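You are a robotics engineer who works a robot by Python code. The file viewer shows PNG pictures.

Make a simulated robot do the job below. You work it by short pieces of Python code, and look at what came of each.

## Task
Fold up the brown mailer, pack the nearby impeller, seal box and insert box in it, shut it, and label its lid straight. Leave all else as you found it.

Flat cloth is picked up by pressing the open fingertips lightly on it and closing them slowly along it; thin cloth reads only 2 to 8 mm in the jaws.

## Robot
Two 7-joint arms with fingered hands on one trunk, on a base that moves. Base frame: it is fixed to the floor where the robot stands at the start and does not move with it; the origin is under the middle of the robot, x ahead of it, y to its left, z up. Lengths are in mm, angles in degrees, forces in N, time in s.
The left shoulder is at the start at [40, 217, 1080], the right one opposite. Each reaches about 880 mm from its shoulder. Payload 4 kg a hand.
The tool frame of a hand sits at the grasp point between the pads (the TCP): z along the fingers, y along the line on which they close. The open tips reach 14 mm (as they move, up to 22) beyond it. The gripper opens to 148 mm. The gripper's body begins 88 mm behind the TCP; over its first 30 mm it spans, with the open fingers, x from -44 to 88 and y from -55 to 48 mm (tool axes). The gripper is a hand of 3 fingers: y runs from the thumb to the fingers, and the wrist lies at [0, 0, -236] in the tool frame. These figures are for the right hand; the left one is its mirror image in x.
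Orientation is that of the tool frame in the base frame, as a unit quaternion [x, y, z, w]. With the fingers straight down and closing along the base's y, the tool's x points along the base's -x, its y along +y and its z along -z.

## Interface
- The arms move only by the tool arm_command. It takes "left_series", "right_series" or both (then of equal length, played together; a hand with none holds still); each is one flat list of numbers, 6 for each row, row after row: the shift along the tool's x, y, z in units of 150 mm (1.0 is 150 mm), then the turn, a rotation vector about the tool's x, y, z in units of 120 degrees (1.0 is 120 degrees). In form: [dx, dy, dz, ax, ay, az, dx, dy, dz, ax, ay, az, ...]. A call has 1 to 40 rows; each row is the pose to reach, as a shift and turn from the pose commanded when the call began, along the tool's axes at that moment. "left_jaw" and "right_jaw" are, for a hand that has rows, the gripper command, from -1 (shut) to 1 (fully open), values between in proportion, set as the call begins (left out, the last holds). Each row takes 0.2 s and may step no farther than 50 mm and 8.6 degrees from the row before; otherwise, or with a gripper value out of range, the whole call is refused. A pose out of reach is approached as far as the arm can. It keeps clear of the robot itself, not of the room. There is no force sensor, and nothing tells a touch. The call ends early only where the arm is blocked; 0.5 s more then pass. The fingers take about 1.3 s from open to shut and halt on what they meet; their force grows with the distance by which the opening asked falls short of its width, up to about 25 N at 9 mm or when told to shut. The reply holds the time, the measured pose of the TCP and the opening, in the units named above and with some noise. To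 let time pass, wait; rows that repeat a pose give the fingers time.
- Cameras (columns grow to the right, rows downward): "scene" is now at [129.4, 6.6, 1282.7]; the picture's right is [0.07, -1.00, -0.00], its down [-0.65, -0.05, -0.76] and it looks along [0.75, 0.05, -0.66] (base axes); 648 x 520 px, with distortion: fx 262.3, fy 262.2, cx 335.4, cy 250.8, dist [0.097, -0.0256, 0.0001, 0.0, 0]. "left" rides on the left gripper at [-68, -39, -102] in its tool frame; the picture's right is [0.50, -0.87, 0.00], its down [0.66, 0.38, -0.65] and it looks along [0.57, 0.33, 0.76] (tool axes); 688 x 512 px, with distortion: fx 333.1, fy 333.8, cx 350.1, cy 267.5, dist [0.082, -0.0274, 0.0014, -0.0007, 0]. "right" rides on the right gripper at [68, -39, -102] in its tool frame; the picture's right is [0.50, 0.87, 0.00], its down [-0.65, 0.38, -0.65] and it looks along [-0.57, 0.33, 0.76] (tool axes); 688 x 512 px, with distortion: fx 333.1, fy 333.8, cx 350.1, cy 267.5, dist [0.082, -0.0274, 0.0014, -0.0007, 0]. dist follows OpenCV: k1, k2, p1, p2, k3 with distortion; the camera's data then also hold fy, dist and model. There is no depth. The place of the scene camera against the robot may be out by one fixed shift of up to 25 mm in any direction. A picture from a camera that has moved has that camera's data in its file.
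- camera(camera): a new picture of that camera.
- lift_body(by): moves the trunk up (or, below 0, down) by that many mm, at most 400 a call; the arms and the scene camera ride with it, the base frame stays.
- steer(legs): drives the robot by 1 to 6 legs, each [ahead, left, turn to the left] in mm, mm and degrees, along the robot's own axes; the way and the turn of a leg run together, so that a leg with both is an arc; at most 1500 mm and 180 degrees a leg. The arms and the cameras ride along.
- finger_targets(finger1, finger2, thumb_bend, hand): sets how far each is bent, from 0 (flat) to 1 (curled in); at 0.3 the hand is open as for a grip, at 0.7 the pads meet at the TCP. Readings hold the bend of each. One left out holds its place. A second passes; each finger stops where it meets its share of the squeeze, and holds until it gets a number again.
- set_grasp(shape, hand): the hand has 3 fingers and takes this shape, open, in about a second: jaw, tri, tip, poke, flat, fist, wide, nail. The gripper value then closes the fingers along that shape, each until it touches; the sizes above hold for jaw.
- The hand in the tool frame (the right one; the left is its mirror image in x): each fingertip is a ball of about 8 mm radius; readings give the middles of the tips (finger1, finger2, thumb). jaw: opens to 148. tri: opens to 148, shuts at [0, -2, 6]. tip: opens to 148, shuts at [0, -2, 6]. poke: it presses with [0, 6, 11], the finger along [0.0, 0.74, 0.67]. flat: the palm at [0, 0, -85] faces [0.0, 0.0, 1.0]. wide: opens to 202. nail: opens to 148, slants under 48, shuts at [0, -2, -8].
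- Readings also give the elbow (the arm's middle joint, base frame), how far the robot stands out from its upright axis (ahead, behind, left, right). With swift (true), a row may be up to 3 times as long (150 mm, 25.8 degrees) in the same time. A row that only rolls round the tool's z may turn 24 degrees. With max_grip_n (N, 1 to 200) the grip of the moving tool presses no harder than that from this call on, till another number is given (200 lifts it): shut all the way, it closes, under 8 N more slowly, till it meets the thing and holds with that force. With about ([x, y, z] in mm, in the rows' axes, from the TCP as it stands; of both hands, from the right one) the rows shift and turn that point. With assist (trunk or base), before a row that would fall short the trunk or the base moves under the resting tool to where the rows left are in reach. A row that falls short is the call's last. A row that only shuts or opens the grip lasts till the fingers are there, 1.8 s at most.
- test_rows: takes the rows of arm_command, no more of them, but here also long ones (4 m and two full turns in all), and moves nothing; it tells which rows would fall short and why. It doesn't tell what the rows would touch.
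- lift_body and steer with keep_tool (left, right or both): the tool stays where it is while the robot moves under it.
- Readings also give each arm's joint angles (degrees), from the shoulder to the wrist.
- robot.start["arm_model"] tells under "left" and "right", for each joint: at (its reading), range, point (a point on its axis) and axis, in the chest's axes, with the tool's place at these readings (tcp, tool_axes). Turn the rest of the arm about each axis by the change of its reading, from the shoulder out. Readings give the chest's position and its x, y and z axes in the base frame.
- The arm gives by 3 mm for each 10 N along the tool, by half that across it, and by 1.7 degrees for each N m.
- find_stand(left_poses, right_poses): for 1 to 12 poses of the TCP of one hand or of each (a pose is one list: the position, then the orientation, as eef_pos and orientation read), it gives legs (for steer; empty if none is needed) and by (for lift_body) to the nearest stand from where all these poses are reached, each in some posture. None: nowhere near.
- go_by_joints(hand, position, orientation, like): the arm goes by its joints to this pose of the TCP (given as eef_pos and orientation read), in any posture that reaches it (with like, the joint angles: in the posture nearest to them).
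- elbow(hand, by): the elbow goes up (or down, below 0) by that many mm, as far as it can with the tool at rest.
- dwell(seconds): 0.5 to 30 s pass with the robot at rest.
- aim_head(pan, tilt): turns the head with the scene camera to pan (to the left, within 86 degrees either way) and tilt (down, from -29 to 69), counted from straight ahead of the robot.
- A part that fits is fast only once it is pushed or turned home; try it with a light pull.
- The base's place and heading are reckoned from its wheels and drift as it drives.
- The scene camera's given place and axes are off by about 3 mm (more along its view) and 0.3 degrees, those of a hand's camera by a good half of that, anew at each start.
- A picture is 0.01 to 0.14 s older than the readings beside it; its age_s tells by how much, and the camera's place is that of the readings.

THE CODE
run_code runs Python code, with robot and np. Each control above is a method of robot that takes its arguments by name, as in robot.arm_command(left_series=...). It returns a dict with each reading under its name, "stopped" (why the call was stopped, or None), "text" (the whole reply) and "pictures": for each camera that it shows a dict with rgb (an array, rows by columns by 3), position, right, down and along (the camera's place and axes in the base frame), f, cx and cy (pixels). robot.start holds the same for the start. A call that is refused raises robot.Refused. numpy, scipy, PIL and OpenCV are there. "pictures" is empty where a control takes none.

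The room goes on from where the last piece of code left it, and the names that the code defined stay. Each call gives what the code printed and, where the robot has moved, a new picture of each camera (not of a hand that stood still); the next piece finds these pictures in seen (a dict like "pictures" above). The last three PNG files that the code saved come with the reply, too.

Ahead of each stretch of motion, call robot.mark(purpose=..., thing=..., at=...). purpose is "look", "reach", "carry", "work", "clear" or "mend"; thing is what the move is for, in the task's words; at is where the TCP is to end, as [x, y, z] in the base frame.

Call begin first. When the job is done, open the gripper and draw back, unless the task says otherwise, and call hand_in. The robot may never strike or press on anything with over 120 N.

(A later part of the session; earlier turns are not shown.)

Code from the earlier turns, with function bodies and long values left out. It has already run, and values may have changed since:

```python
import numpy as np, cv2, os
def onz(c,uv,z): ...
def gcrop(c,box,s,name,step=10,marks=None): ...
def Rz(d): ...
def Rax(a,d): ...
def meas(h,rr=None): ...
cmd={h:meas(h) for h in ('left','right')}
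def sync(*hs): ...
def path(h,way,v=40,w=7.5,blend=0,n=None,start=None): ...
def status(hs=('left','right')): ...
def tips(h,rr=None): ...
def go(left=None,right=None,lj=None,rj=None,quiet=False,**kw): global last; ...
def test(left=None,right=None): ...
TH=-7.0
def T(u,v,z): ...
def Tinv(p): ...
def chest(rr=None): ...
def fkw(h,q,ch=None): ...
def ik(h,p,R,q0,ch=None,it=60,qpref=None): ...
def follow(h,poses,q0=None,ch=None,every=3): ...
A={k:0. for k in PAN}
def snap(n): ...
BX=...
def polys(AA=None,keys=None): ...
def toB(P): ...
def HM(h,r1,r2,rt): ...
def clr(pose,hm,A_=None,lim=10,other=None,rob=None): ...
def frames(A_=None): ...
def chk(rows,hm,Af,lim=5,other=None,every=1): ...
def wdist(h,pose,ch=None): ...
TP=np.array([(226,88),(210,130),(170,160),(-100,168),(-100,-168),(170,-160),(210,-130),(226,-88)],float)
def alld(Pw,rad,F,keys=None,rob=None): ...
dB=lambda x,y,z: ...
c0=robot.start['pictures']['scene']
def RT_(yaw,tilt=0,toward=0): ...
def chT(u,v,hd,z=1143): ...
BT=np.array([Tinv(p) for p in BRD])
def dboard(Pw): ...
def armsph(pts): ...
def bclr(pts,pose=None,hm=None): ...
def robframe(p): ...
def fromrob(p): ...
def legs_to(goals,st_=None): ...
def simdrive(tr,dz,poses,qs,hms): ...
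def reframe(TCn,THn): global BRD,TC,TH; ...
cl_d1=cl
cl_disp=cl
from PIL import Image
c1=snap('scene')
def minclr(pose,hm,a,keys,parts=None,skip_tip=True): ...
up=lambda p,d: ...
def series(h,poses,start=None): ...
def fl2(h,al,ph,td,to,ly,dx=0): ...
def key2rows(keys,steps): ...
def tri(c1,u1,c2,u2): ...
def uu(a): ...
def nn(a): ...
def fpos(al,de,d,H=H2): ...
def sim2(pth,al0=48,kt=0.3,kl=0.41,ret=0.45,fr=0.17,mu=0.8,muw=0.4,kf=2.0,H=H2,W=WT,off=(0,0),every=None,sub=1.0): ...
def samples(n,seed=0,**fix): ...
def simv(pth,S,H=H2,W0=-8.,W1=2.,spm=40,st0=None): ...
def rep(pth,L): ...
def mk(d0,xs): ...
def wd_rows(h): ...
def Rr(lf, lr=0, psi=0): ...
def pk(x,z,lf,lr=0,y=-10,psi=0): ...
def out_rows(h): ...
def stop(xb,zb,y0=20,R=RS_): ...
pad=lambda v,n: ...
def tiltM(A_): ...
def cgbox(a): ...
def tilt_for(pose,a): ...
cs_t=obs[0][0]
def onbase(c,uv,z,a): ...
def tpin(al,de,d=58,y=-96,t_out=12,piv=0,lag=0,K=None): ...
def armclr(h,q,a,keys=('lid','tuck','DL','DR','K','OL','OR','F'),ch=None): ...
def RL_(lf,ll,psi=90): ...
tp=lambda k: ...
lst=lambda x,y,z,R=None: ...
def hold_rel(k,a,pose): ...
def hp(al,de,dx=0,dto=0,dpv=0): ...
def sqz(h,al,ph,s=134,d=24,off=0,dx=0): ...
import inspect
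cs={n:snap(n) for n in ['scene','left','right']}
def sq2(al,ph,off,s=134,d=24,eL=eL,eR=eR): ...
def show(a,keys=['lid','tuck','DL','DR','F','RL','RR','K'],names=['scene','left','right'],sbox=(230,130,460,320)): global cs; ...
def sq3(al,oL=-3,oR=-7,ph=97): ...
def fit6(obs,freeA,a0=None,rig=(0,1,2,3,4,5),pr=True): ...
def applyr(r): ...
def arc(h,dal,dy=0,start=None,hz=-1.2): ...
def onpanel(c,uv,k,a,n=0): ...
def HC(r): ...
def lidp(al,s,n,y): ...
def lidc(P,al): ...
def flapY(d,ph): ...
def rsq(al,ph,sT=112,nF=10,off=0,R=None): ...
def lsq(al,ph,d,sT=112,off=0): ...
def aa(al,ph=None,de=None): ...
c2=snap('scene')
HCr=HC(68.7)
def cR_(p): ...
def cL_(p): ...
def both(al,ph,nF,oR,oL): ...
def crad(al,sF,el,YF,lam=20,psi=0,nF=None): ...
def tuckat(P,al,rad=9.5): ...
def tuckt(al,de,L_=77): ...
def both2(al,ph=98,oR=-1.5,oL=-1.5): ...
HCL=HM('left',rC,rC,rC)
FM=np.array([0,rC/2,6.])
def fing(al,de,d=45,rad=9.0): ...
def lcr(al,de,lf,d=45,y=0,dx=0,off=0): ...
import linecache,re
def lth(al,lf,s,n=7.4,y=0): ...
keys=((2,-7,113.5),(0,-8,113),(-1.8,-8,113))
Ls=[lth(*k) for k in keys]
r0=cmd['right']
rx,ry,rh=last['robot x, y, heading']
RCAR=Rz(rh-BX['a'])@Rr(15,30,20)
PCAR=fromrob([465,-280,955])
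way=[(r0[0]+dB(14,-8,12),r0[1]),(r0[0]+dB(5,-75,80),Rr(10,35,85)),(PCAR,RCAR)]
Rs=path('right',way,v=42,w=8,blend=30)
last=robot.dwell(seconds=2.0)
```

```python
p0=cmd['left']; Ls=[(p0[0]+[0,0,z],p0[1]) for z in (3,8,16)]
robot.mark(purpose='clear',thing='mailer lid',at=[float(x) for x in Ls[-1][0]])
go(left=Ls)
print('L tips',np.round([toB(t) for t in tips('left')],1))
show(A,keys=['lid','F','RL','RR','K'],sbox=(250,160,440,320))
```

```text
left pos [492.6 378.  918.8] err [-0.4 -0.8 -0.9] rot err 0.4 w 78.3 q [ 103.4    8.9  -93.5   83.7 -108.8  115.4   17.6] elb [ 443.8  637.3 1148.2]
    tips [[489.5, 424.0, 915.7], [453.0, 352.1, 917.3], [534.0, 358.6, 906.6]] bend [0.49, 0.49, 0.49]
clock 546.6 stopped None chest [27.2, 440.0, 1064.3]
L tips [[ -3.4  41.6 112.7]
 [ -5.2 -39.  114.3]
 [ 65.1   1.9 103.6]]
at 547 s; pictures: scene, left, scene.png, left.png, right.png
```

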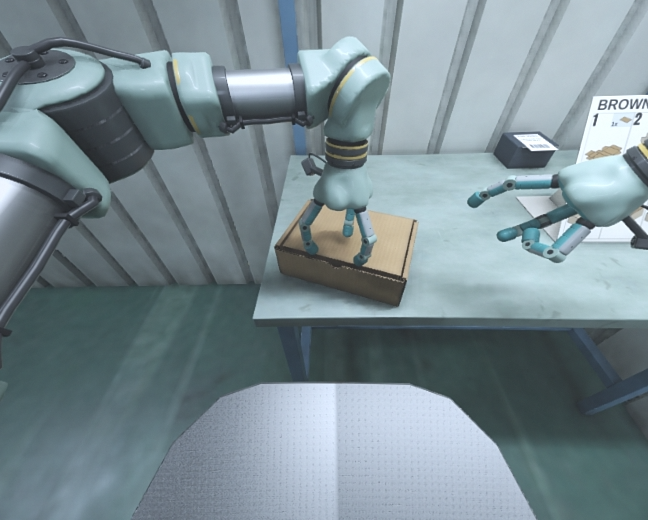

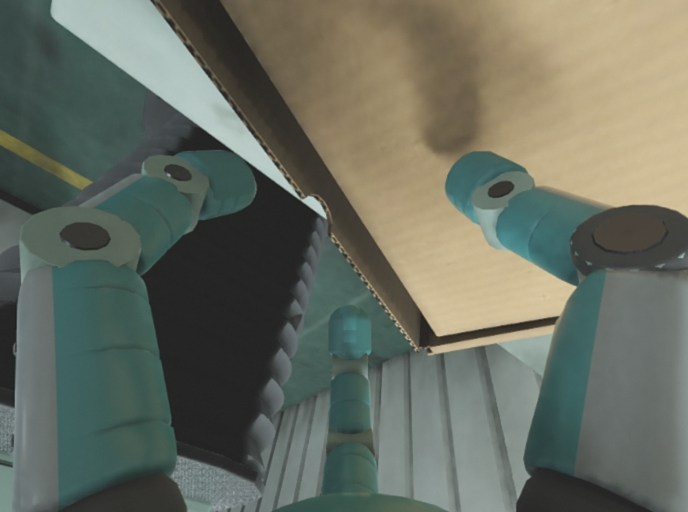

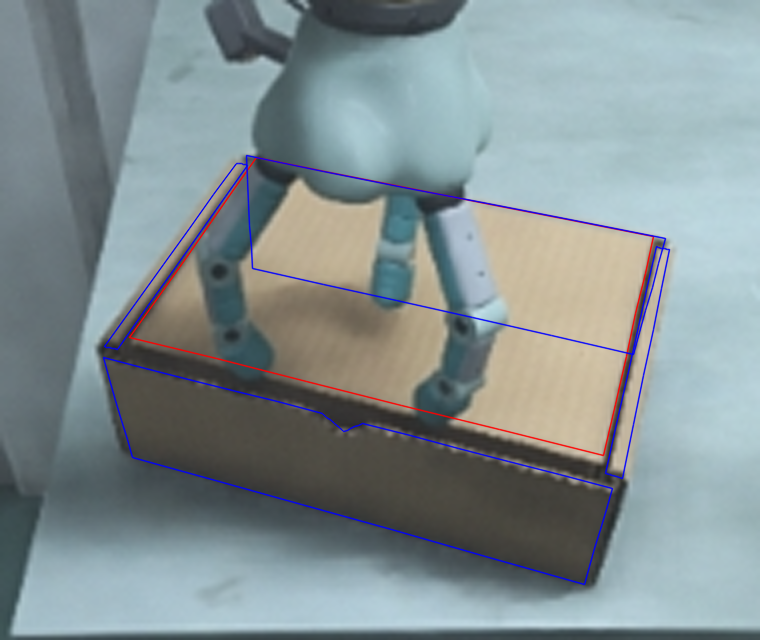

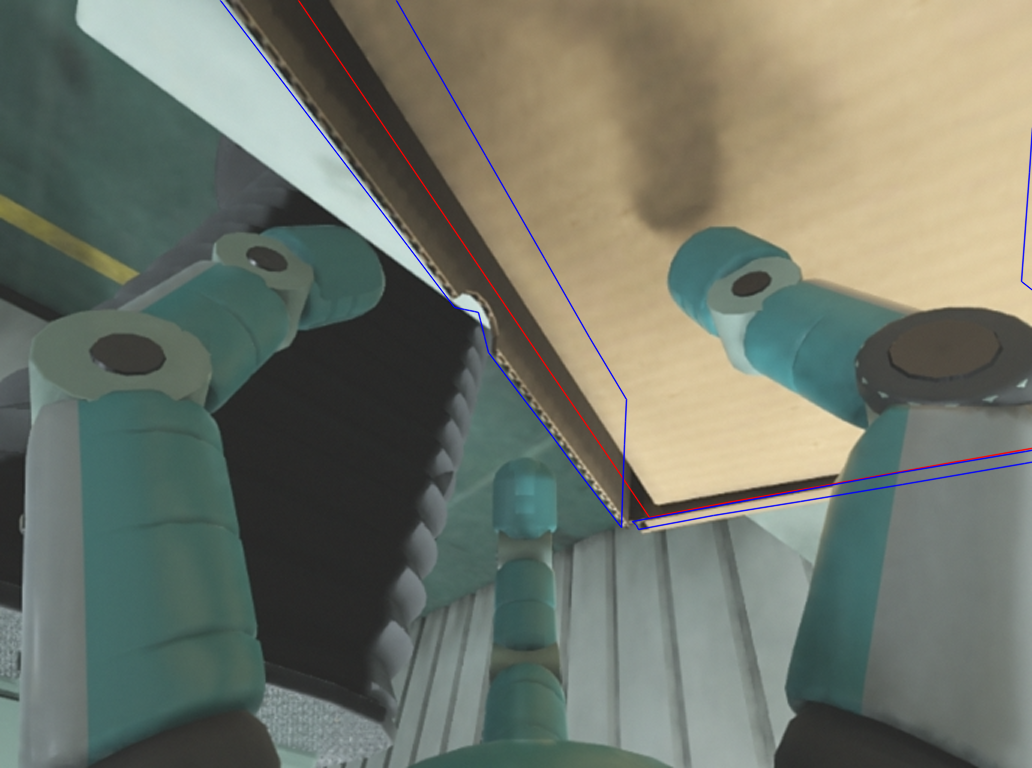

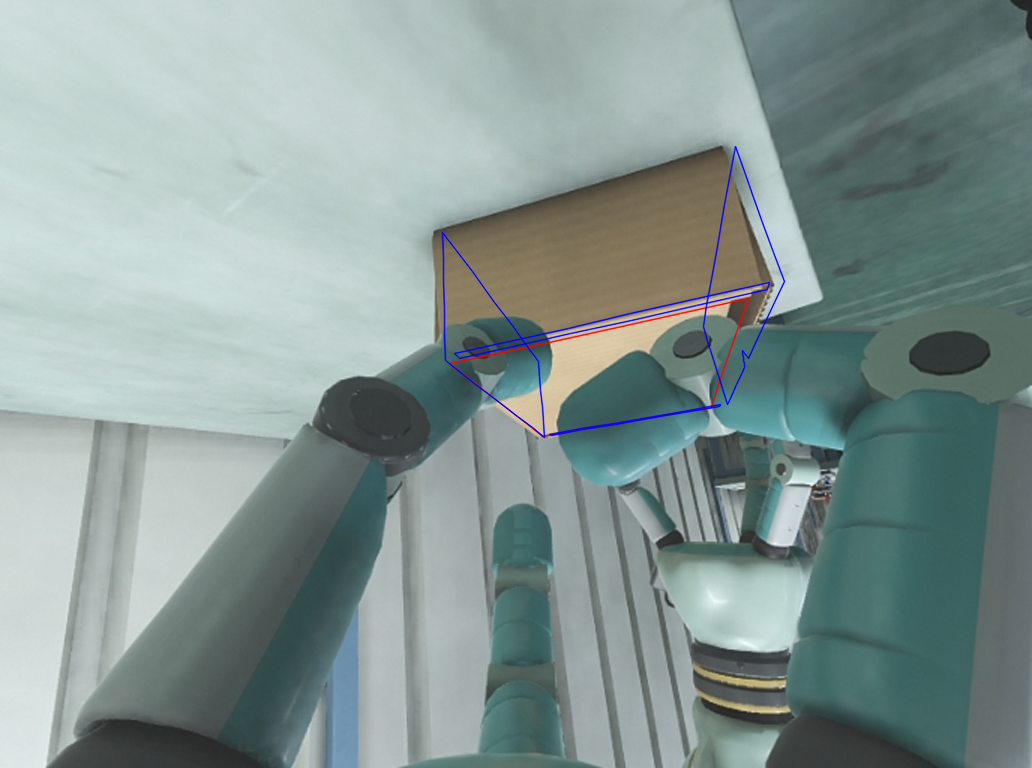

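```python
cS=cs['scene']
gcrop(cS,(480,110,600,190),9,'s.png',step=10)
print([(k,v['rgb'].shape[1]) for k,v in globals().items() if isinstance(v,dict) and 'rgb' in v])
print(robot.start['pictures'].keys())
print('BT',BT)
print('box T',Tinv(BX['o']),BX['a']-TH,'robot T',Tinv(np.r_[last['robot x, y, heading'][:2],0]),last['robot x, y, heading'][2]-TH)
s0=robot.start['pictures']['scene']; gcrop(s0,(0,0,648,520),1.6,'s0.png',step=0); None
```

```text
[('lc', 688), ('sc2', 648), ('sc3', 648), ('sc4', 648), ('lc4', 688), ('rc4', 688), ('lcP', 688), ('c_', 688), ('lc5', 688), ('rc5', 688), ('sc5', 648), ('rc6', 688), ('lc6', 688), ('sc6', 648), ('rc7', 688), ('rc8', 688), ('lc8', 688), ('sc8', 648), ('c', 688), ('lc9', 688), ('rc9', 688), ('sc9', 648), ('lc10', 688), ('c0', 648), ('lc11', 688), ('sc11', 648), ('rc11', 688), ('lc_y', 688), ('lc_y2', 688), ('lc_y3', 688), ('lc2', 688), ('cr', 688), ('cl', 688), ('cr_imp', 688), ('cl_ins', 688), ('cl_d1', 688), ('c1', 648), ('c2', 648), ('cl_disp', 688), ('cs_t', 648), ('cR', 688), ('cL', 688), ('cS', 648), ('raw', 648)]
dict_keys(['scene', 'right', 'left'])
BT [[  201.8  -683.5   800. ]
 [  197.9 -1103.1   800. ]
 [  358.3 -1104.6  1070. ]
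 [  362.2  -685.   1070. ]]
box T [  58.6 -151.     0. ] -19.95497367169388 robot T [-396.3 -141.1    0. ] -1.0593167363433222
at 547 s; pictures: s.png, s0.png
```

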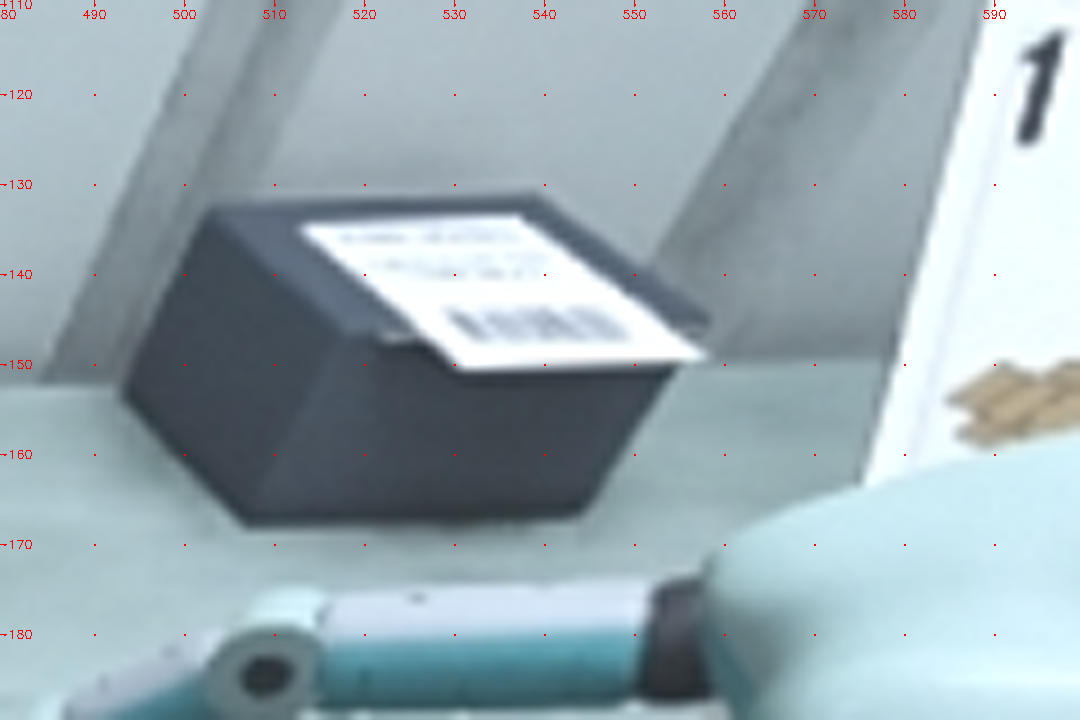

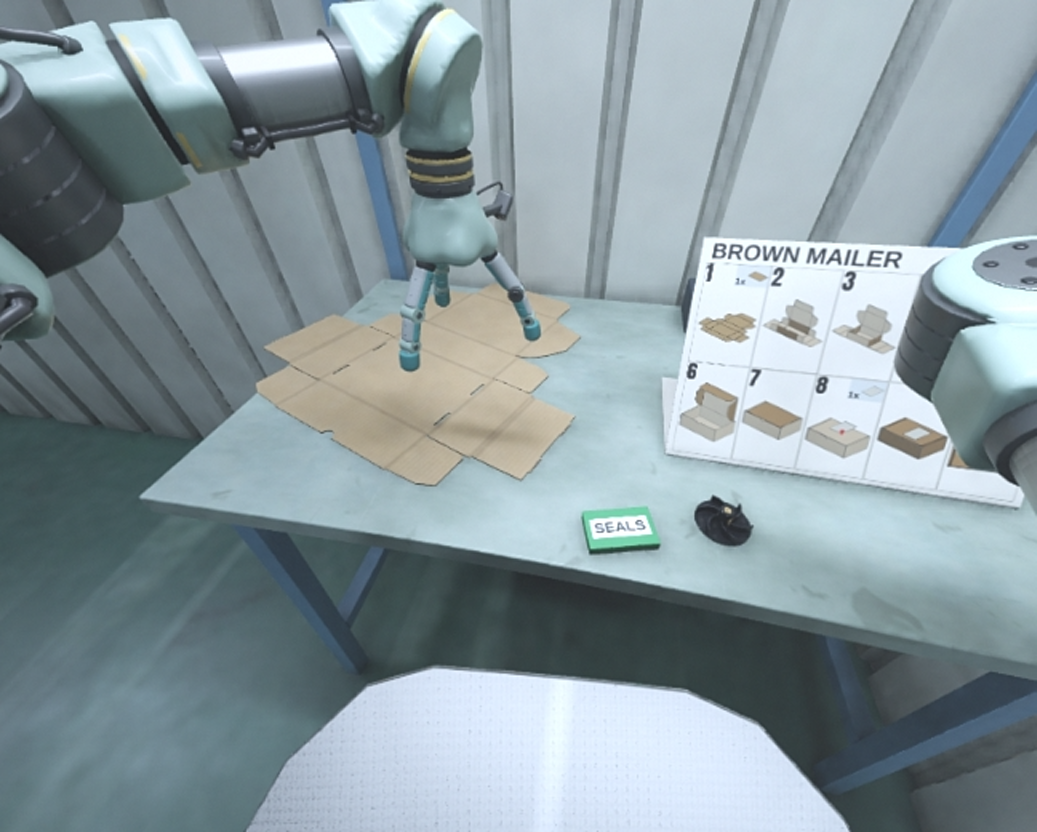

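```python
im=lambda c:cv2.resize(c['rgb'],(688,512))
Image.fromarray(np.vstack([np.hstack([im(cl_disp),im(cl_d1)]),np.hstack([im(c0),im(c1)]),np.hstack([im(c2),im(cs_t)])])).save('a.png')
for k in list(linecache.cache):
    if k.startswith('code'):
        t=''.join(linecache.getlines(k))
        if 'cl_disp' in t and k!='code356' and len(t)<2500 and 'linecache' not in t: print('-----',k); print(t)
```

```text
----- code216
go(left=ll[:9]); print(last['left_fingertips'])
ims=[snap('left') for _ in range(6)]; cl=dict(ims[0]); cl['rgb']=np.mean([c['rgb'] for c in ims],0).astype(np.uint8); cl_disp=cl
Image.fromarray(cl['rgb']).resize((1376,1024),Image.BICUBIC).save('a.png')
at 547 s; pictures: a.png
```

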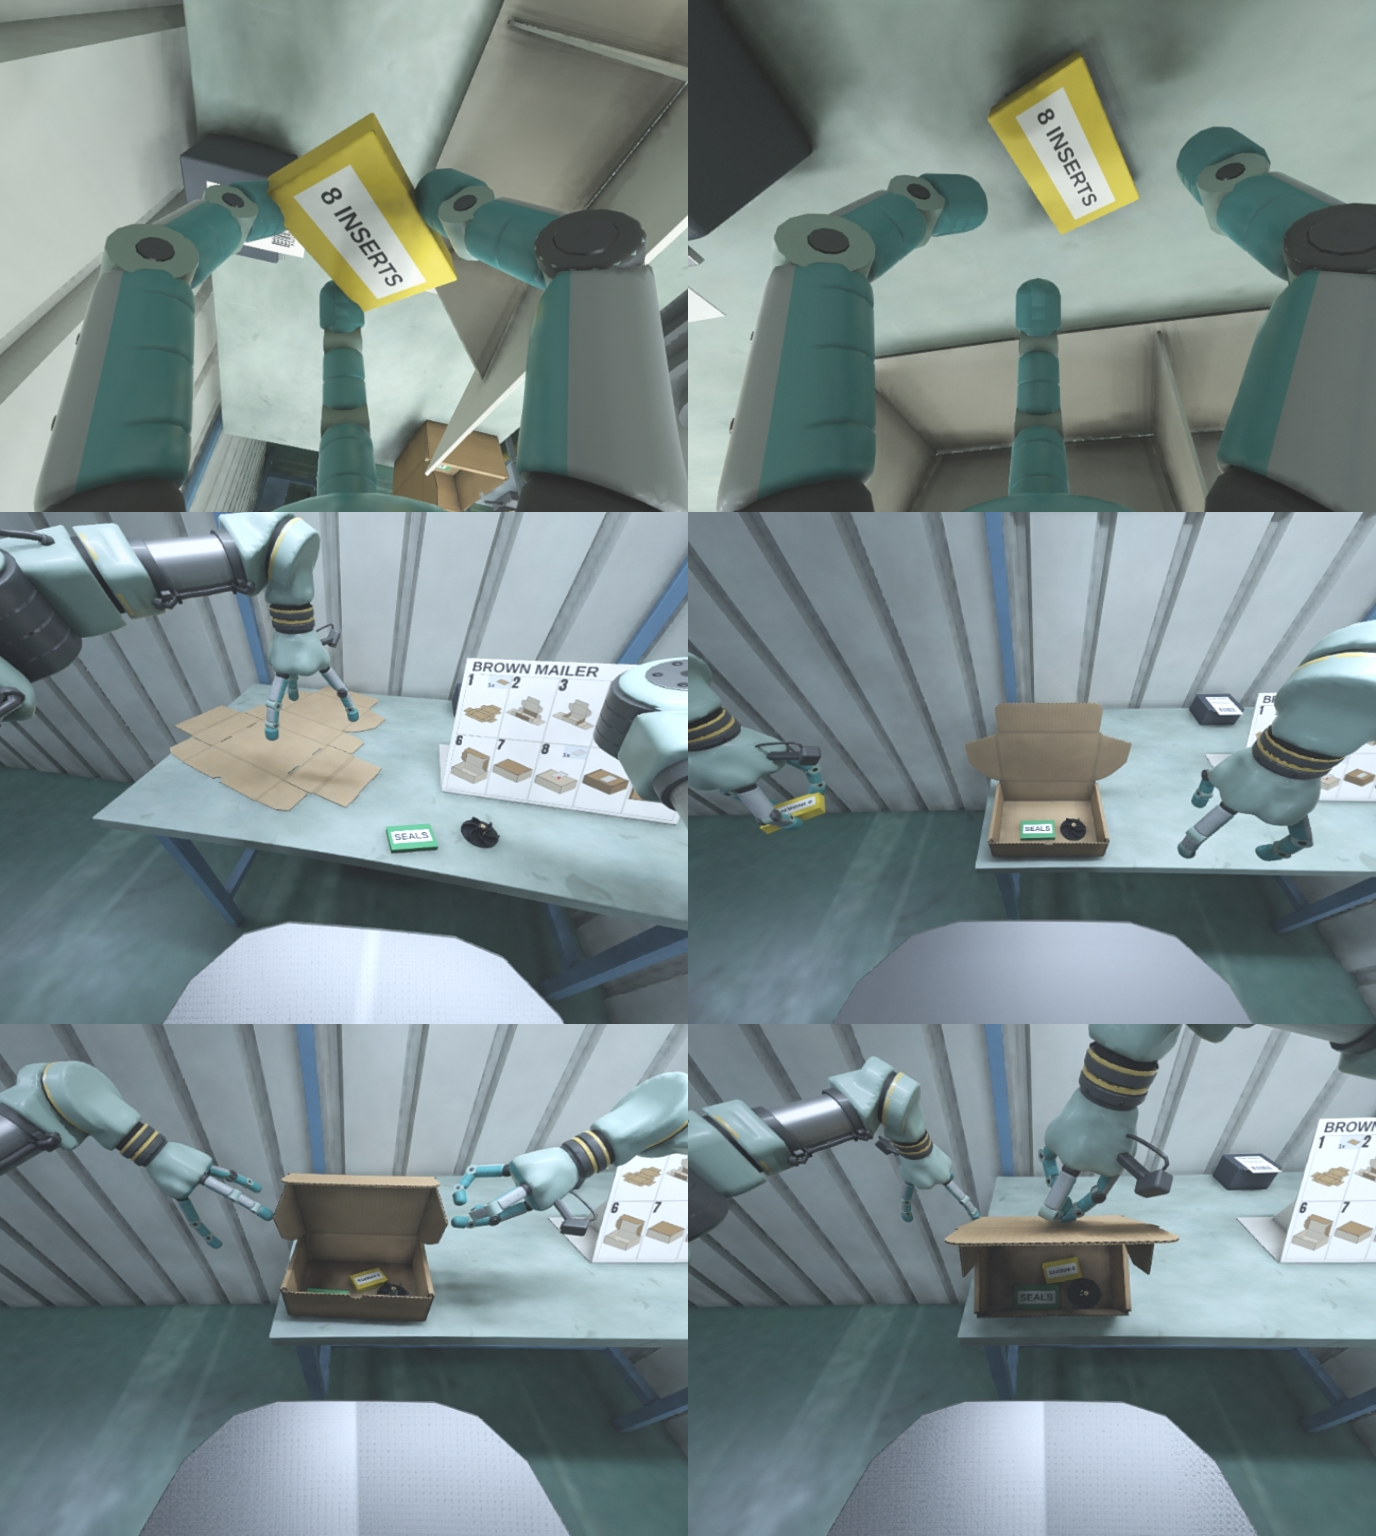

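```python
for uv in ((513,134.8),(537,133.5),(558.5,149),(531,150.5),(502.5,132.5),(539,131),(517,146.5),(522.5,147.3)): print(uv,np.round(Tinv(onz(cS,uv,863))))
for uv in ((493,153.5),(506.5,168),(544,166.7)): print(uv,np.round(Tinv(onz(cS,uv,800))))
def RH(hd,el,roll=0):   # left hand, thumb up, heading in table frame, pitched down by el
    z=Rz(TH+hd)@np.array([np.cos(np.radians(el)),0,-np.sin(np.radians(el))]); x=Rz(TH+hd)@np.array([0,-1.,0]); return np.c_[x,np.cross(z,x),z]@Rz(roll)
H20=HM('left',20,20,20)
for st in ((-272,-575,-22),(-280,-560,-28),(-285,-520,-38)):
    ch=chT(*st,z=1064); print('stand',st)
    q=np.array([80,30,-80,80,-130,40,40.])
    for P,hd,el in (((470,-590,985),-38,25),((490,-720,890),-38,16),((526,-772,863),-38,12)):
        pose=(T(*P),RH(hd,el)); q,e,a_,pts=ik('left',*pose,q,ch)
        print('  ',P,np.round(q),'e %.0f'%e,'wd %.0f'%wdist('left',pose,ch),'elb',np.round(Tinv(pts[3])),'board',bclr(pts,pose,H20))
```

```text
(513, 134.8) [ 657. -764.  863.]
(537, 133.5) [ 659. -843.  863.]
(558.5, 149) [ 540. -844.  863.]
(531, 150.5) [ 537. -762.  863.]
(502.5, 132.5) [ 679. -740.  863.]
(539, 131) [ 679. -860.  863.]
(517, 146.5) [ 568. -736.  863.]
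(522.5, 147.3) [ 561. -749.  863.]
(493, 153.5) [ 656. -726.  800.]
(506.5, 168) [ 550. -726.  800.]
(544, 166.7) [ 550. -843.  800.]
stand (-272, -575, -22)
   (470, -590, 985) [  89.   55.  -85.  101. -145.   48.   36.] e 0 wd 460 elb [ 169. -214. 1064.] board (171, 110)
   (490, -720, 890) [  81.   35.  -85.   78. -145.   34.   39.] e 27 wd 514 elb [ 206. -331. 1018.] board (57, 52)
   (526, -772, 863) [  52.   10.  -26.   56. -145.   27.  -21.] e 19 wd 573 elb [ 146. -455.  863.] board (60, 28)
stand (-280, -560, -28)
   (470, -590, 985) [  86.   62.  -82.  104. -148.   51.   36.] e 0 wd 450 elb [ 178. -209. 1058.] board (171, 110)
   (490, -720, 890) [  71.   40.  -67.   79. -148.   40.   26.] e 39 wd 505 elb [ 210. -334.  979.] board (59, 52)
   (526, -772, 863) [  53.   21.  -35.   61. -148.   26.   -4.] e 19 wd 565 elb [ 170. -421.  876.] board (65, 28)
stand (-285, -520, -38)
   (470, -590, 985) [  86.   71.  -82.  109. -153.   55.   41.] e 0 wd 430 elb [ 202. -198. 1060.] board (171, 110)
   (490, -720, 890) [  79.   51.  -82.   85. -153.   40.   45.] e 38 wd 490 elb [ 240. -316. 1023.] board (55, 52)
   (526, -772, 863) [  79.   39.  -82.   65. -153.   34.   45.] e 57 wd 551 elb [ 243. -396. 1013.] board (16, 28)
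at 547 s; pictures: none, as the robot has not moved
```

```python
def torob(pose,st,z): c,Rc=chT(*st,z=z); return (pose[0]-c)@Rc,Rc.T@pose[1]
def fromch(pose,ch): return ch[1]@pose[0]+ch[0],ch[1]@pose[1]
def flw(h,poses,q,ch):
    out=[]
    for p,R in poses:
        q,e,a_,pts=ik(h,p,R,q,ch); out.append((q,e,pts))
    return out
ch0=chest(); q0=np.array(last['left_joint angles'],float); ch0=(ch0[0],Rz(last['robot x, y, heading'][2]))
def trial(st,z,hd=-40,el=18,pr=False):
    ch=chT(*st,z=z)
    W_=(T(480,-600,985),RH(hd,el+12)); G1=(T(495,-735,885),RH(hd,el)); G2=(T(530,-775,863),RH(hd,el))
    Wn=fromch(torob(W_,st,z),ch0)
    o1=flw('left',path('left',[(cmd['left'][0]+[10,10,50],cmd['left'][1]),Wn],v=20,w=4,blend=30),q0,ch0)
    P2=path('left',[G1,G2],v=20,w=4,start=W_); o2=flw('left',P2,o1[-1][0],ch)
    Q=np.array([o[0] for o in o1+o2]); e=max(o[1] for o in o1+o2)
    b=min(bclr(o[2]) for o in o2); elb=Tinv(o2[-1][2][3]); tr=-max(Tinv(Rz(st[2]+TH)@[a,b_,0]+T(st[0],st[1],0))[0] for a,b_ in TP)
    print(st,z,'e %.0f'%e,'qend',np.round(Q[-1]),'q5min %.0f q6min %.0f q2max %.0f'%(Q[:,4].min(),Q[:,5].min(),Q[:,1].max()),'board',b,'elb',np.round(elb),'trunk %.0f'%tr,'wd %.0f'%wdist('left',G2,ch),'Wn',np.round(Tinv(Wn[0])))
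for st in ((-280,-575,-22),(-280,-650,-22),(-280,-720,-22),(-300,-620,-40)):
    for z in (1064,1000,940): trial(st,z)
```

```text
(-280, -575, -22) 1064 e 44 qend [  66.   20.  -63.   60. -162.   31.   29.] q5min -162 q6min 31 q2max 51 board 22 elb [ 180. -416.  933.] trunk 37 wd 587 Wn [321. 107. 985.]
(-280, -575, -22) 1000 e 0 qend [  75.   24.  -73.   65. -157.   35.   35.] q5min -163 q6min 35 q2max 49 board 22 elb [ 197. -403.  923.] trunk 37 wd 577 Wn [ 321.  107. 1049.]
(-280, -575, -22) 940 e 0 qend [  81.   24.  -73.   66. -152.   40.   30.] q5min -156 q6min 40 q2max 47 board 22 elb [ 203. -402.  899.] trunk 37 wd 573 Wn [ 321.  107. 1109.]
(-280, -650, -22) 1064 e 0 qend [  60.   30.  -57.   71. -156.   33.   21.] q5min -160 q6min 33 q2max 60 board 22 elb [ 172. -423.  918.] trunk 37 wd 561 Wn [294. 177. 985.]
(-280, -650, -22) 1000 e 0 qend [  73.   35.  -72.   75. -154.   34.   33.] q5min -157 q6min 34 q2max 59 board 22 elb [ 192. -407.  921.] trunk 37 wd 549 Wn [ 294.  177. 1049.]
(-280, -650, -22) 940 e 0 qend [  80.   35.  -73.   76. -148.   40.   28.] q5min -150 q6min 40 q2max 56 board 22 elb [ 198. -406.  896.] trunk 37 wd 546 Wn [ 294.  177. 1109.]
(-280, -720, -22) 1064 e 0 qend [  65.   42.  -70.   77. -152.   25.   34.] q5min -156 q6min 25 q2max 68 board 22 elb [ 170. -425.  952.] trunk 37 wd 544 Wn [269. 243. 985.]
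(-280, -720, -22) 1000 e 0 qend [  72.   44.  -72.   81. -146.   31.   30.] q5min -149 q6min 31 q2max 66 board 22 elb [ 178. -418.  926.] trunk 37 wd 532 Wn [ 269.  243. 1049.]
(-280, -720, -22) 940 e 0 qend [  79.   45.  -73.   82. -140.   36.   25.] q5min -142 q6min 36 q2max 64 board 22 elb [ 183. -416.  900.] trunk 37 wd 528 Wn [ 269.  243. 1109.]
(-300, -620, -40) 1064 e 14 qend [  39.   40.  -20.   82. -162.   46.    4.] q5min -162 q6min 36 q2max 84 board 22 elb [ 172. -437.  860.] trunk 56 wd 526 Wn [197. 365. 985.]
(-300, -620, -40) 1000 e 0 qend [  62.   56.  -58.   86. -160.   41.   36.] q5min -162 q6min 40 q2max 82 board 22 elb [ 215. -393.  909.] trunk 56 wd 515 Wn [ 197.  365. 1049.]
(-300, -620, -40) 940 e 0 qend [  86.   60.  -86.   87. -155.   39.   47.] q5min -156 q6min 39 q2max 78 board 22 elb [ 225. -386.  930.] trunk 56 wd 510 Wn [ 197.  365. 1109.]
at 547 s; pictures: none, as the robot has not moved
```

```python
FrA=frames(A)
def boxclr(pts):
    S_=armsph(pts); D_=alld(S_[:,:3],S_[:,3],FrA,keys=['lid','OL','OR','K','F']); return min(v.min() for k,v in D_.items() if k!='trunk')
def trial(st,z,hd=-40,el=18,Wp=(470,-620,975)):
    ch=chT(*st,z=z)
    W_=(T(*Wp),RH(hd,el+12)); G1=(T(495,-735,885),RH(hd,el)); G2=(T(530,-775,863),RH(hd,el))
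    Wn=fromch(torob(W_,st,z),ch0)
    o1=flw('left',path('left',[(cmd['left'][0]+[10,10,50],cmd['left'][1]),Wn],v=20,w=4,blend=30),q0,ch0)
    P2=path('left',[G1,G2],v=20,w=4,start=W_); o2=flw('left',P2,o1[-1][0],ch)
    Q=np.array([o[0] for o in o1+o2]); e=max(o[1] for o in o1+o2)
    b=min(bclr(o[2]) for o in o2); elb=Tinv(o2[-1][2][3]); tr=-max(Tinv(Rz(st[2]+TH)@[a,b_,0]+T(st[0],st[1],0))[0] for a,b_ in TP)
    print(st,z,'e %.0f'%e,'qend',np.round(Q[-1]),'q5min %.0f q6min %.0f q2max %.0f'%(Q[:,4].min(),Q[:,5].min(),Q[:,1].max()),'board',b,'box %.0f'%min(boxclr(o[2]) for o in o2),'elb',np.round(elb),'trunk %.0f'%tr,'wd %.0f'%wdist('left',G2,ch),'Wn',np.round(Tinv(Wn[0])))
for st in ((-285,-700,-10),(-285,-760,-10),(-270,-740,-1),(-290,-720,-18)):
    for z in (1064,1000,950): trial(st,z,el=20)
```

```text
(-285, -700, -10) 1064 e 0 qend [  71.   19.  -72.   56. -128.   23.    7.] q5min -141 q6min 23 q2max 44 board 19 box 28 elb [ 141. -460.  958.] trunk 47 wd 597 Wn [336.  55. 975.]
(-285, -700, -10) 1000 e 0 qend [  76.   21.  -70.   60. -130.   31.    6.] q5min -138 q6min 31 q2max 43 board 19 box 5 elb [ 148. -452.  925.] trunk 47 wd 587 Wn [ 336.   55. 1039.]
(-285, -700, -10) 950 e 0 qend [  80.   21.  -70.   62. -129.   36.    5.] q5min -135 q6min 36 q2max 41 board 19 box -8 elb [ 153. -450.  902.] trunk 47 wd 585 Wn [ 336.   55. 1089.]
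(-285, -760, -10) 1064 e 0 qend [  69.   27.  -71.   61. -119.   22.   -2.] q5min -131 q6min 22 q2max 50 board 19 box 46 elb [ 133. -471.  957.] trunk 47 wd 586 Wn [327. 115. 975.]
(-285, -760, -10) 1000 e 0 qend [  74.   28.  -69.   65. -123.   31.   -0.] q5min -129 q6min 31 q2max 49 board 19 box 23 elb [ 139. -463.  923.] trunk 47 wd 576 Wn [ 327.  115. 1039.]
(-285, -760, -10) 950 e 0 qend [  79.   29.  -69.   66. -122.   36.   -1.] q5min -127 q6min 36 q2max 47 board 19 box 11 elb [ 144. -462.  900.] trunk 47 wd 573 Wn [ 327.  115. 1089.]
(-270, -740, -1) 1064 e 0 qend [  70.   11.  -69.   50. -113.   24.  -15.] q5min -129 q6min 24 q2max 35 board 19 box 46 elb [ 122. -488.  955.] trunk 42 wd 608 Wn [343. -22. 975.]
(-270, -740, -1) 1000 e 0 qend [  75.   12.  -68.   55. -120.   31.   -9.] q5min -129 q6min 31 q2max 34 board 19 box 25 elb [ 129. -478.  921.] trunk 42 wd 599 Wn [ 343.  -22. 1039.]
(-270, -740, -1) 950 e 0 qend [  80.   13.  -67.   56. -120.   36.   -8.] q5min -127 q6min 36 q2max 33 board 19 box 14 elb [ 134. -476.  899.] trunk 42 wd 596 Wn [ 343.  -22. 1089.]
(-290, -720, -18) 1064 e 0 qend [  69.   35.  -72.   68. -138.   24.   20.] q5min -145 q6min 24 q2max 59 board 19 box 27 elb [ 156. -442.  959.] trunk 48 wd 568 Wn [300. 176. 975.]
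(-290, -720, -18) 1000 e 0 qend [  75.   36.  -72.   72. -136.   31.   17.] q5min -140 q6min 31 q2max 57 board 19 box 3 elb [ 163. -435.  929.] trunk 48 wd 558 Wn [ 300.  176. 1039.]
(-290, -720, -18) 950 e 0 qend [  80.   37.  -72.   73. -133.   36.   14.] q5min -136 q6min 36 q2max 55 board 19 box -12 elb [ 167. -434.  906.] trunk 48 wd 555 Wn [ 300.  176. 1089.]
at 547 s; pictures: none, as the robot has not moved
```

```python
STF=(-276,-735,-4); ZT=1064
trial(STF,ZT,el=19,Wp=(465,-615,980))
W_=(T(465,-615,980),RH(-40,30)); Wn=fromch(torob(W_,STF,ZT),ch0)
Ls=path('left',[(cmd['left'][0]+[12,12,45],cmd['left'][1]@Rax([1,0,0],0)),Wn],v=45,w=8,blend=30)
RC2=(fromrob([425,-120,1010]),Rz(rh-BX['a'])@Rr(12,22,20))
Rs=path('right',[RC2],v=40,n=len(Ls)-3); Rs=[cmd['right']]*3+Rs
print(len(Ls)); 
for i,(p,q_) in enumerate(zip(Ls,Rs)):
    s=clr(p,HCL,A,lim=20,other=(q_,HCr)); 
    if s: print(i,s)
qL=follow('left',Ls,every=4); qR=follow('right',Rs,every=20)
print('right elbow rob',robframe(fkw('right',qR)[2][3]))
legs,tr=legs_to([STF]); print(legs)
simdrive(tr,0,{'left':Ls[-1],'right':Rs[-1]},{'left':qL,'right':qR},{'left':H20,'right':HCr})
t=test(left=Ls,right=Rs)
```

```text
(-276, -735, -4) 1064 e 0 qend [  70.   15.  -71.   53. -116.   21.   -9.] q5min -132 q6min 21 q2max 41 board 20 box 40 elb [ 126. -479.  954.] trunk 44 wd 603 Wn [336.  17. 980.]
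10
0 [508.5 391.5 956.8] q [ 108.   10.  -94.   79. -107.  118.   10.] e 0 0 elb [ 437.  643. 1173.] wr [ 533.  381. 1191.]
4 [624.5 451.6 971.8] q [ 103.   28.  -87.   90. -119.   94.    9.] e 0 0 elb [ 430.  757. 1141.] wr [ 553.  510. 1189.]
8 [739.1 509.8 978.6] q [  87.   40.  -74.   86. -119.   60.   -3.] e 0 0 elb [ 408.  828. 1059.] wr [ 600.  635. 1122.]
9 [767.7 524.3 980.3] q [  82.   41.  -70.   81. -114.   51.  -11.] e 0 0 elb [ 405.  833. 1037.] wr [ 618.  663. 1098.]
0 [451.5 107.3 955. ] q [ 128.   68. -122.  110.  -79.   71.   80.] e 0 0 elb [ 132. -122. 1150.] wr [ 385.   -3. 1152.]
9 [ 430.7  270.9 1010. ] q [ 134.   45. -116.  121.  -81.   67.  118.] e 0 0 elb [ 216.  -39. 1250.] wr [ 375.  189. 1224.]
right elbow rob [ 248.2 -453.5 1249.6]
[[146.4, -588.0, -2.9]]
   trunk (44, [-276.0, -735.0], -4)
   leg (175, [-383.0, -200.0], -1)
   left box (75, [-287.0, -675.0], -4)
   left board (89, [-276.0, -735.0], -4)
   left wall (682, [-276.0, -735.0], -4)
   right box (116, [-383.0, -200.0], -1)
   right board (127, [-276.0, -735.0], -4)
   right wall (41, [-276.0, -735.0], -4)
every row is in reach
left fingertips at the last pose, as now bent (base frame): [[789.0, 559.0, 956.0], [733.0, 500.0, 956.0], [787.0, 506.0, 1017.0]]
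right fingertips at the last pose, as now bent (base frame): [[402.0, 265.0, 1036.0], [477.0, 319.0, 1033.0], [430.0, 274.0, 1003.0]]
at 547 s; pictures: scene
```

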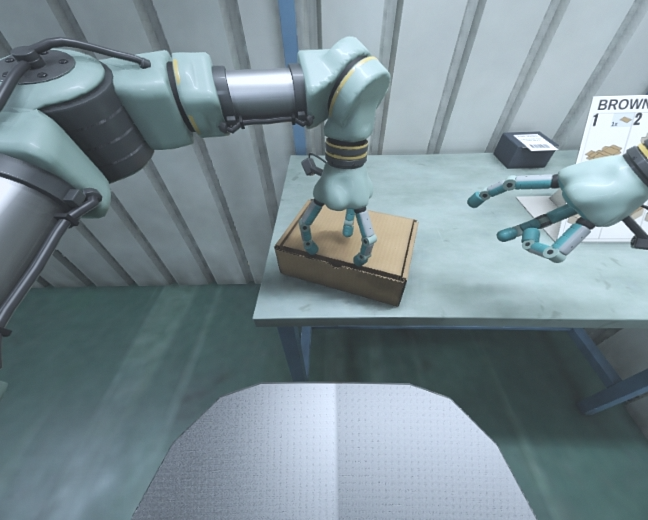

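```python
STF=(-272,-725,-1.06)
trial(STF,ZT,el=19,Wp=(465,-615,985))
W_=(T(465,-615,985),RH(-40,30)); Wn=fromch(torob(W_,STF,ZT),ch0)
Ls=path('left',[(cmd['left'][0]+[12,12,45],cmd['left'][1]),Wn],v=45,w=8,blend=30)
RC2=(fromrob([430,-85,1010]),Rz(rh-BX['a'])@Rr(12,16,20))
Rs=path('right',[RC2],v=40,n=len(Ls)-3); Rs=[cmd['right']]*3+Rs
for i,(p,q_) in enumerate(zip(Ls,Rs)):
    s=clr(p,HCL,A,lim=20,other=(q_,HCr)); 
    if s: print(i,s)
qL=follow('left',Ls,every=40); qR=follow('right',Rs,every=40)
legs,tr=legs_to([STF]); print(legs)
simdrive(tr,0,{'left':Ls[-1],'right':Rs[-1]},{'left':qL,'right':qR},{'left':H20,'right':HCr})
robot.mark(purpose='reach',thing='label',at=[float(x) for x in T(530,-775,863)])
go(left=Ls,right=Rs,lj=-0.6)
print(last['stands out'],last['left_fingertips'])
show(A,keys=['lid','F','RL','RR','K'],sbox=(250,160,440,320))
```

```text
(-272, -725, -1.06) 1064 e 0 qend [  71.    9.  -70.   48. -112.   22.  -15.] q5min -132 q6min 22 q2max 35 board 20 box 41 elb [ 121. -486.  955.] trunk 44 wd 612 Wn [340. -31. 985.]
0 [509.  390.7 957.2] q [ 108.   10.  -94.   79. -107.  118.   10.] e 0 0 elb [ 437.  642. 1173.] wr [ 533.  380. 1191.]
9 [766.  476.4 985.3] q [  83.   35.  -70.   79. -115.   52.  -11.] e 0 0 elb [ 420.  803. 1038.] wr [ 624.  623. 1103.]
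0 [451.5 107.3 955. ] q [ 128.   68. -122.  110.  -79.   71.   80.] e 0 0 elb [ 132. -122. 1150.] wr [ 385.   -3. 1152.]
9 [ 439.8  305.1 1010. ] q [ 135.   35. -115.  119.  -82.   68.  124.] e 0 0 elb [ 246.    8. 1277.] wr [ 385.  246. 1232.]
[[135.1, -581.5, -0.0]]
   trunk (44, [-272.0, -725.0], -1)
   leg (176, [-384.0, -200.0], -1)
   left box (76, [-284.0, -667.0], -1)
   left board (88, [-272.0, -725.0], -1)
   left wall (682, [-272.0, -725.0], -1)
   right box (107, [-384.0, -200.0], -1)
   right board (111, [-272.0, -725.0], -1)
   right wall (114, [-272.0, -725.0], -1)
left pos [762.7 478.5 983.6] err [-3.3  2.1 -1.7] rot err 0.4 w 28.0 q [  82.7   36.7  -69.3   81.8 -117.4   52.5   -8.1] elb [ 416.8  809.5 1035.9]
    tips [[776.7, 493.2, 971.1], [747.9, 464.8, 971.5], [774.1, 466.4, 1000.6]] bend [0.62, 0.62, 0.62]
right pos [ 439.7  306.4 1010.2] err [-0.1  1.3  0.2] rot err 0.3 w 28.3 q [ 135.9   35.2 -115.8  119.7  -81.7   67.7  124.7] elb [ 241.4    7.9 1281.4]
    tips [[414.0, 302.9, 1037.8], [489.5, 355.5, 1028.5], [441.1, 308.3, 1004.7]] bend [0.78, 0.36, 0.91]
clock 549.9 stopped None chest [27.7, 442.3, 1064.4]
[757.0, 276.0, 490.0, 479.0] [[-20.3, 11.1, 5.6], [20.1, 10.9, 5.5], [0.4, -23.0, 6.0]]
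at 550 s; pictures: scene, right, left, scene.png, left.png, right.png
```

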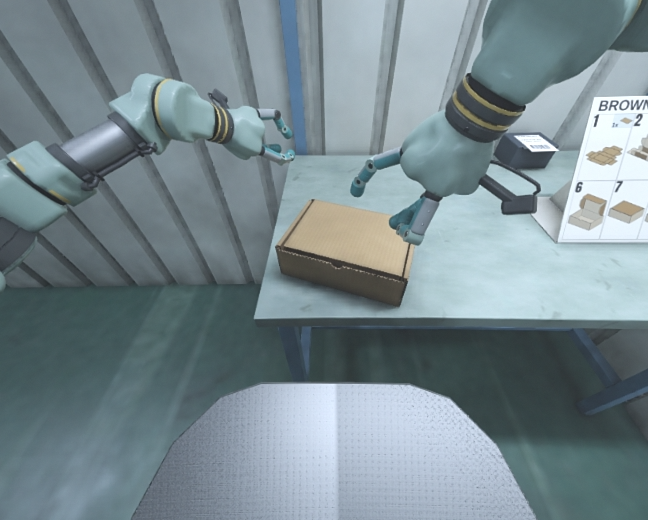

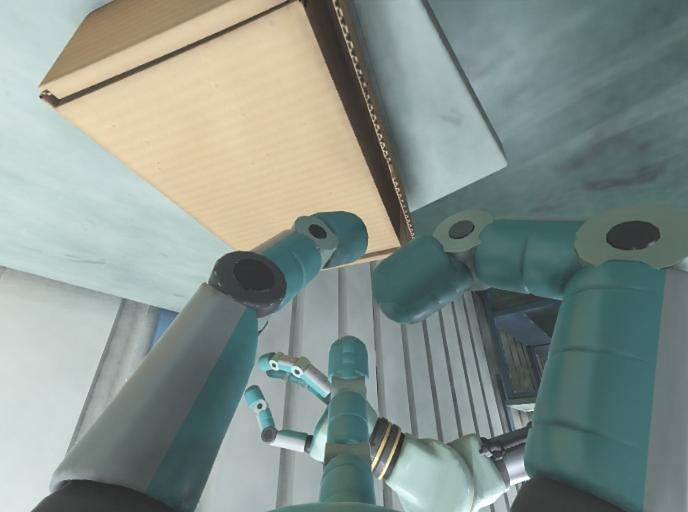

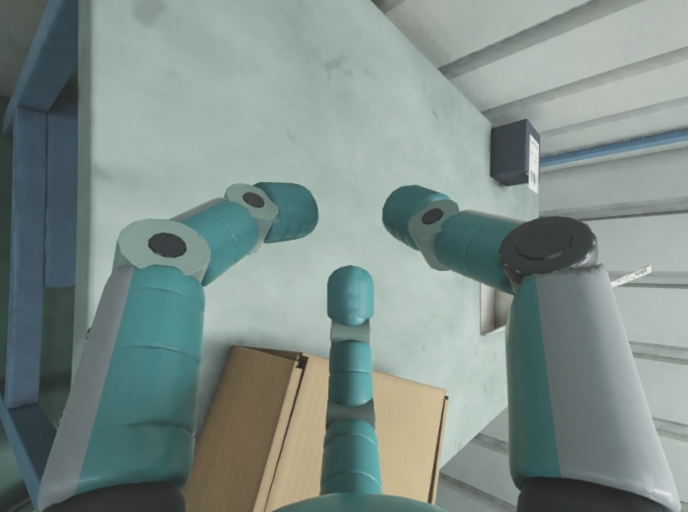

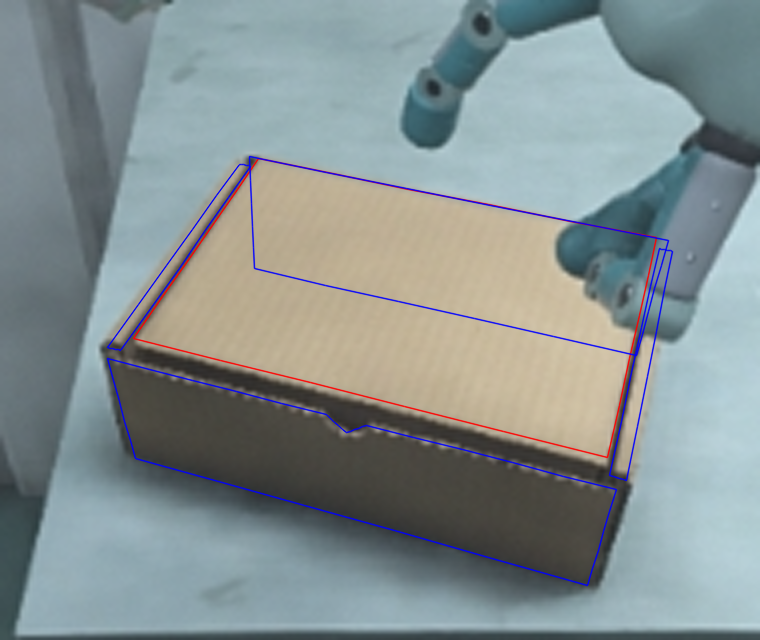

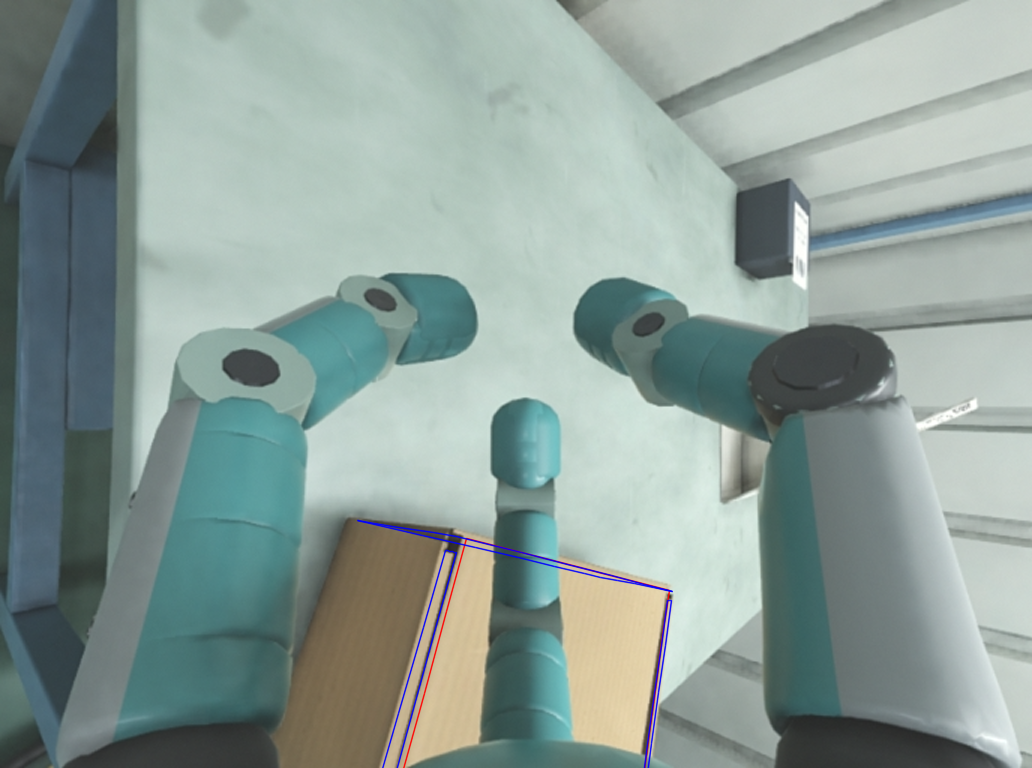

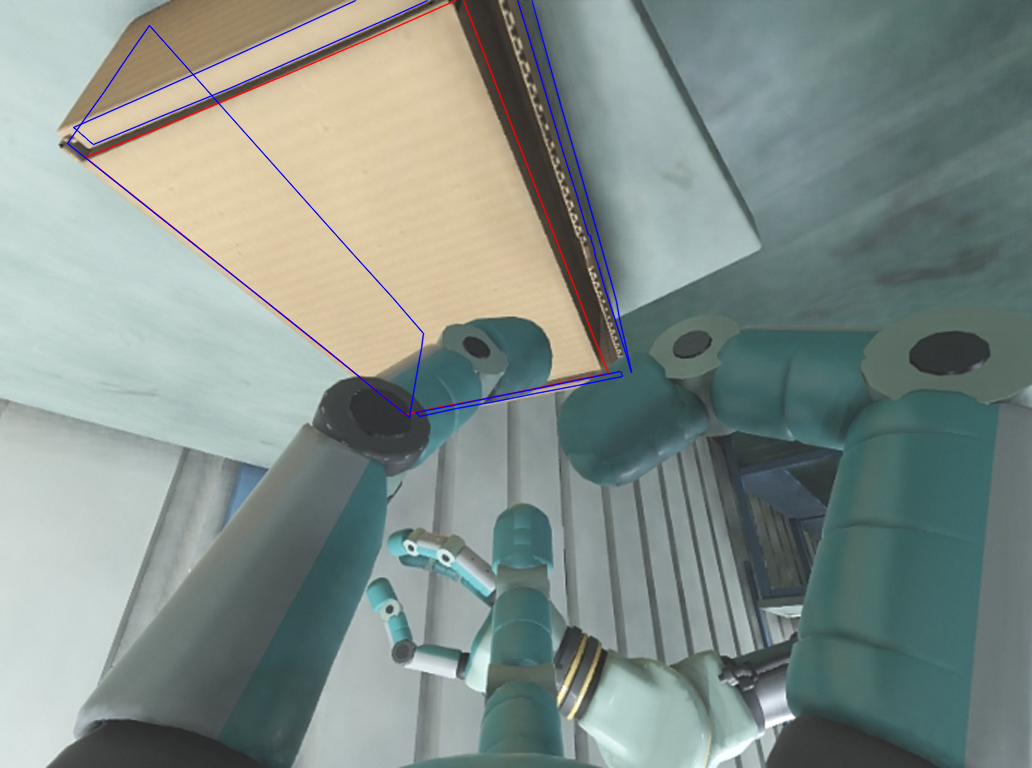

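```python
cL0=cs['left']; cS0=cs['scene']
gcrop(cL0,(480,105,555,200),10,'l.png',step=10)
STF=(-268,-725,-1.06); legs,tr=legs_to([STF]); print(legs)
robot.mark(purpose='reach',thing='label',at=[float(x) for x in T(530,-775,863)])
last=robot.steer(legs=legs); sync(); status(); print(last['robot x, y, heading'],Tinv(np.r_[last['robot x, y, heading'][:2],0]),last['stands out'])
cs={n:snap(n) for n in ('scene','left')}
TBL=[(np.array([T(0,v,800) for v in np.linspace(5,-1205,30)]),(255,0,0)),(np.array([T(672,v,800) for v in np.linspace(5,-1205,30)]),(255,0,0)),(np.array([T(*p) for p in list(BT)+[BT[0]]]),(0,0,255))]
gcrop(cs['scene'],(0,0,648,520),1.6,'s.png',step=0,marks=TBL+polys(A,['lid','F']))
gcrop(cs['left'],(0,0,688,512),1.6,'l2.png',step=20); None
```

```text
[[139.1, -581.4, -0.0]]
left pos [ 841.5 -128.1  983.2] err [0. 0. 0.] rot err 0.0 w 28.0 q [  82.7   36.6  -69.3   81.7 -117.4   52.5   -8.1] elb [ 494.7  204.  1035.8]
    tips [[855.4, -113.3, 970.7], [826.7, -141.8, 971.1], [853.0, -140.2, 1000.1]] bend [0.62, 0.62, 0.62]
right pos [ 519.3 -300.5 1009.6] err [0. 0. 0.] rot err 0.0 w 28.3 q [ 135.9   35.2 -115.9  119.7  -81.7   67.7  124.6] elb [ 322.6 -602.4 1284.5]
    tips [[493.6, -304.0, 1037.2], [569.0, -251.3, 1027.9], [520.7, -298.6, 1004.1]] bend [0.78, 0.36, 0.91]
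clock 553.7 stopped None chest [107.2, -165.9, 1064.9]
[102.3, -161.5, -6.9] [-257.1 -732.1    0. ] [757.0, 276.0, 490.0, 479.0]
at 554 s; pictures: scene, right, left, l.png, s.png, l2.png
```

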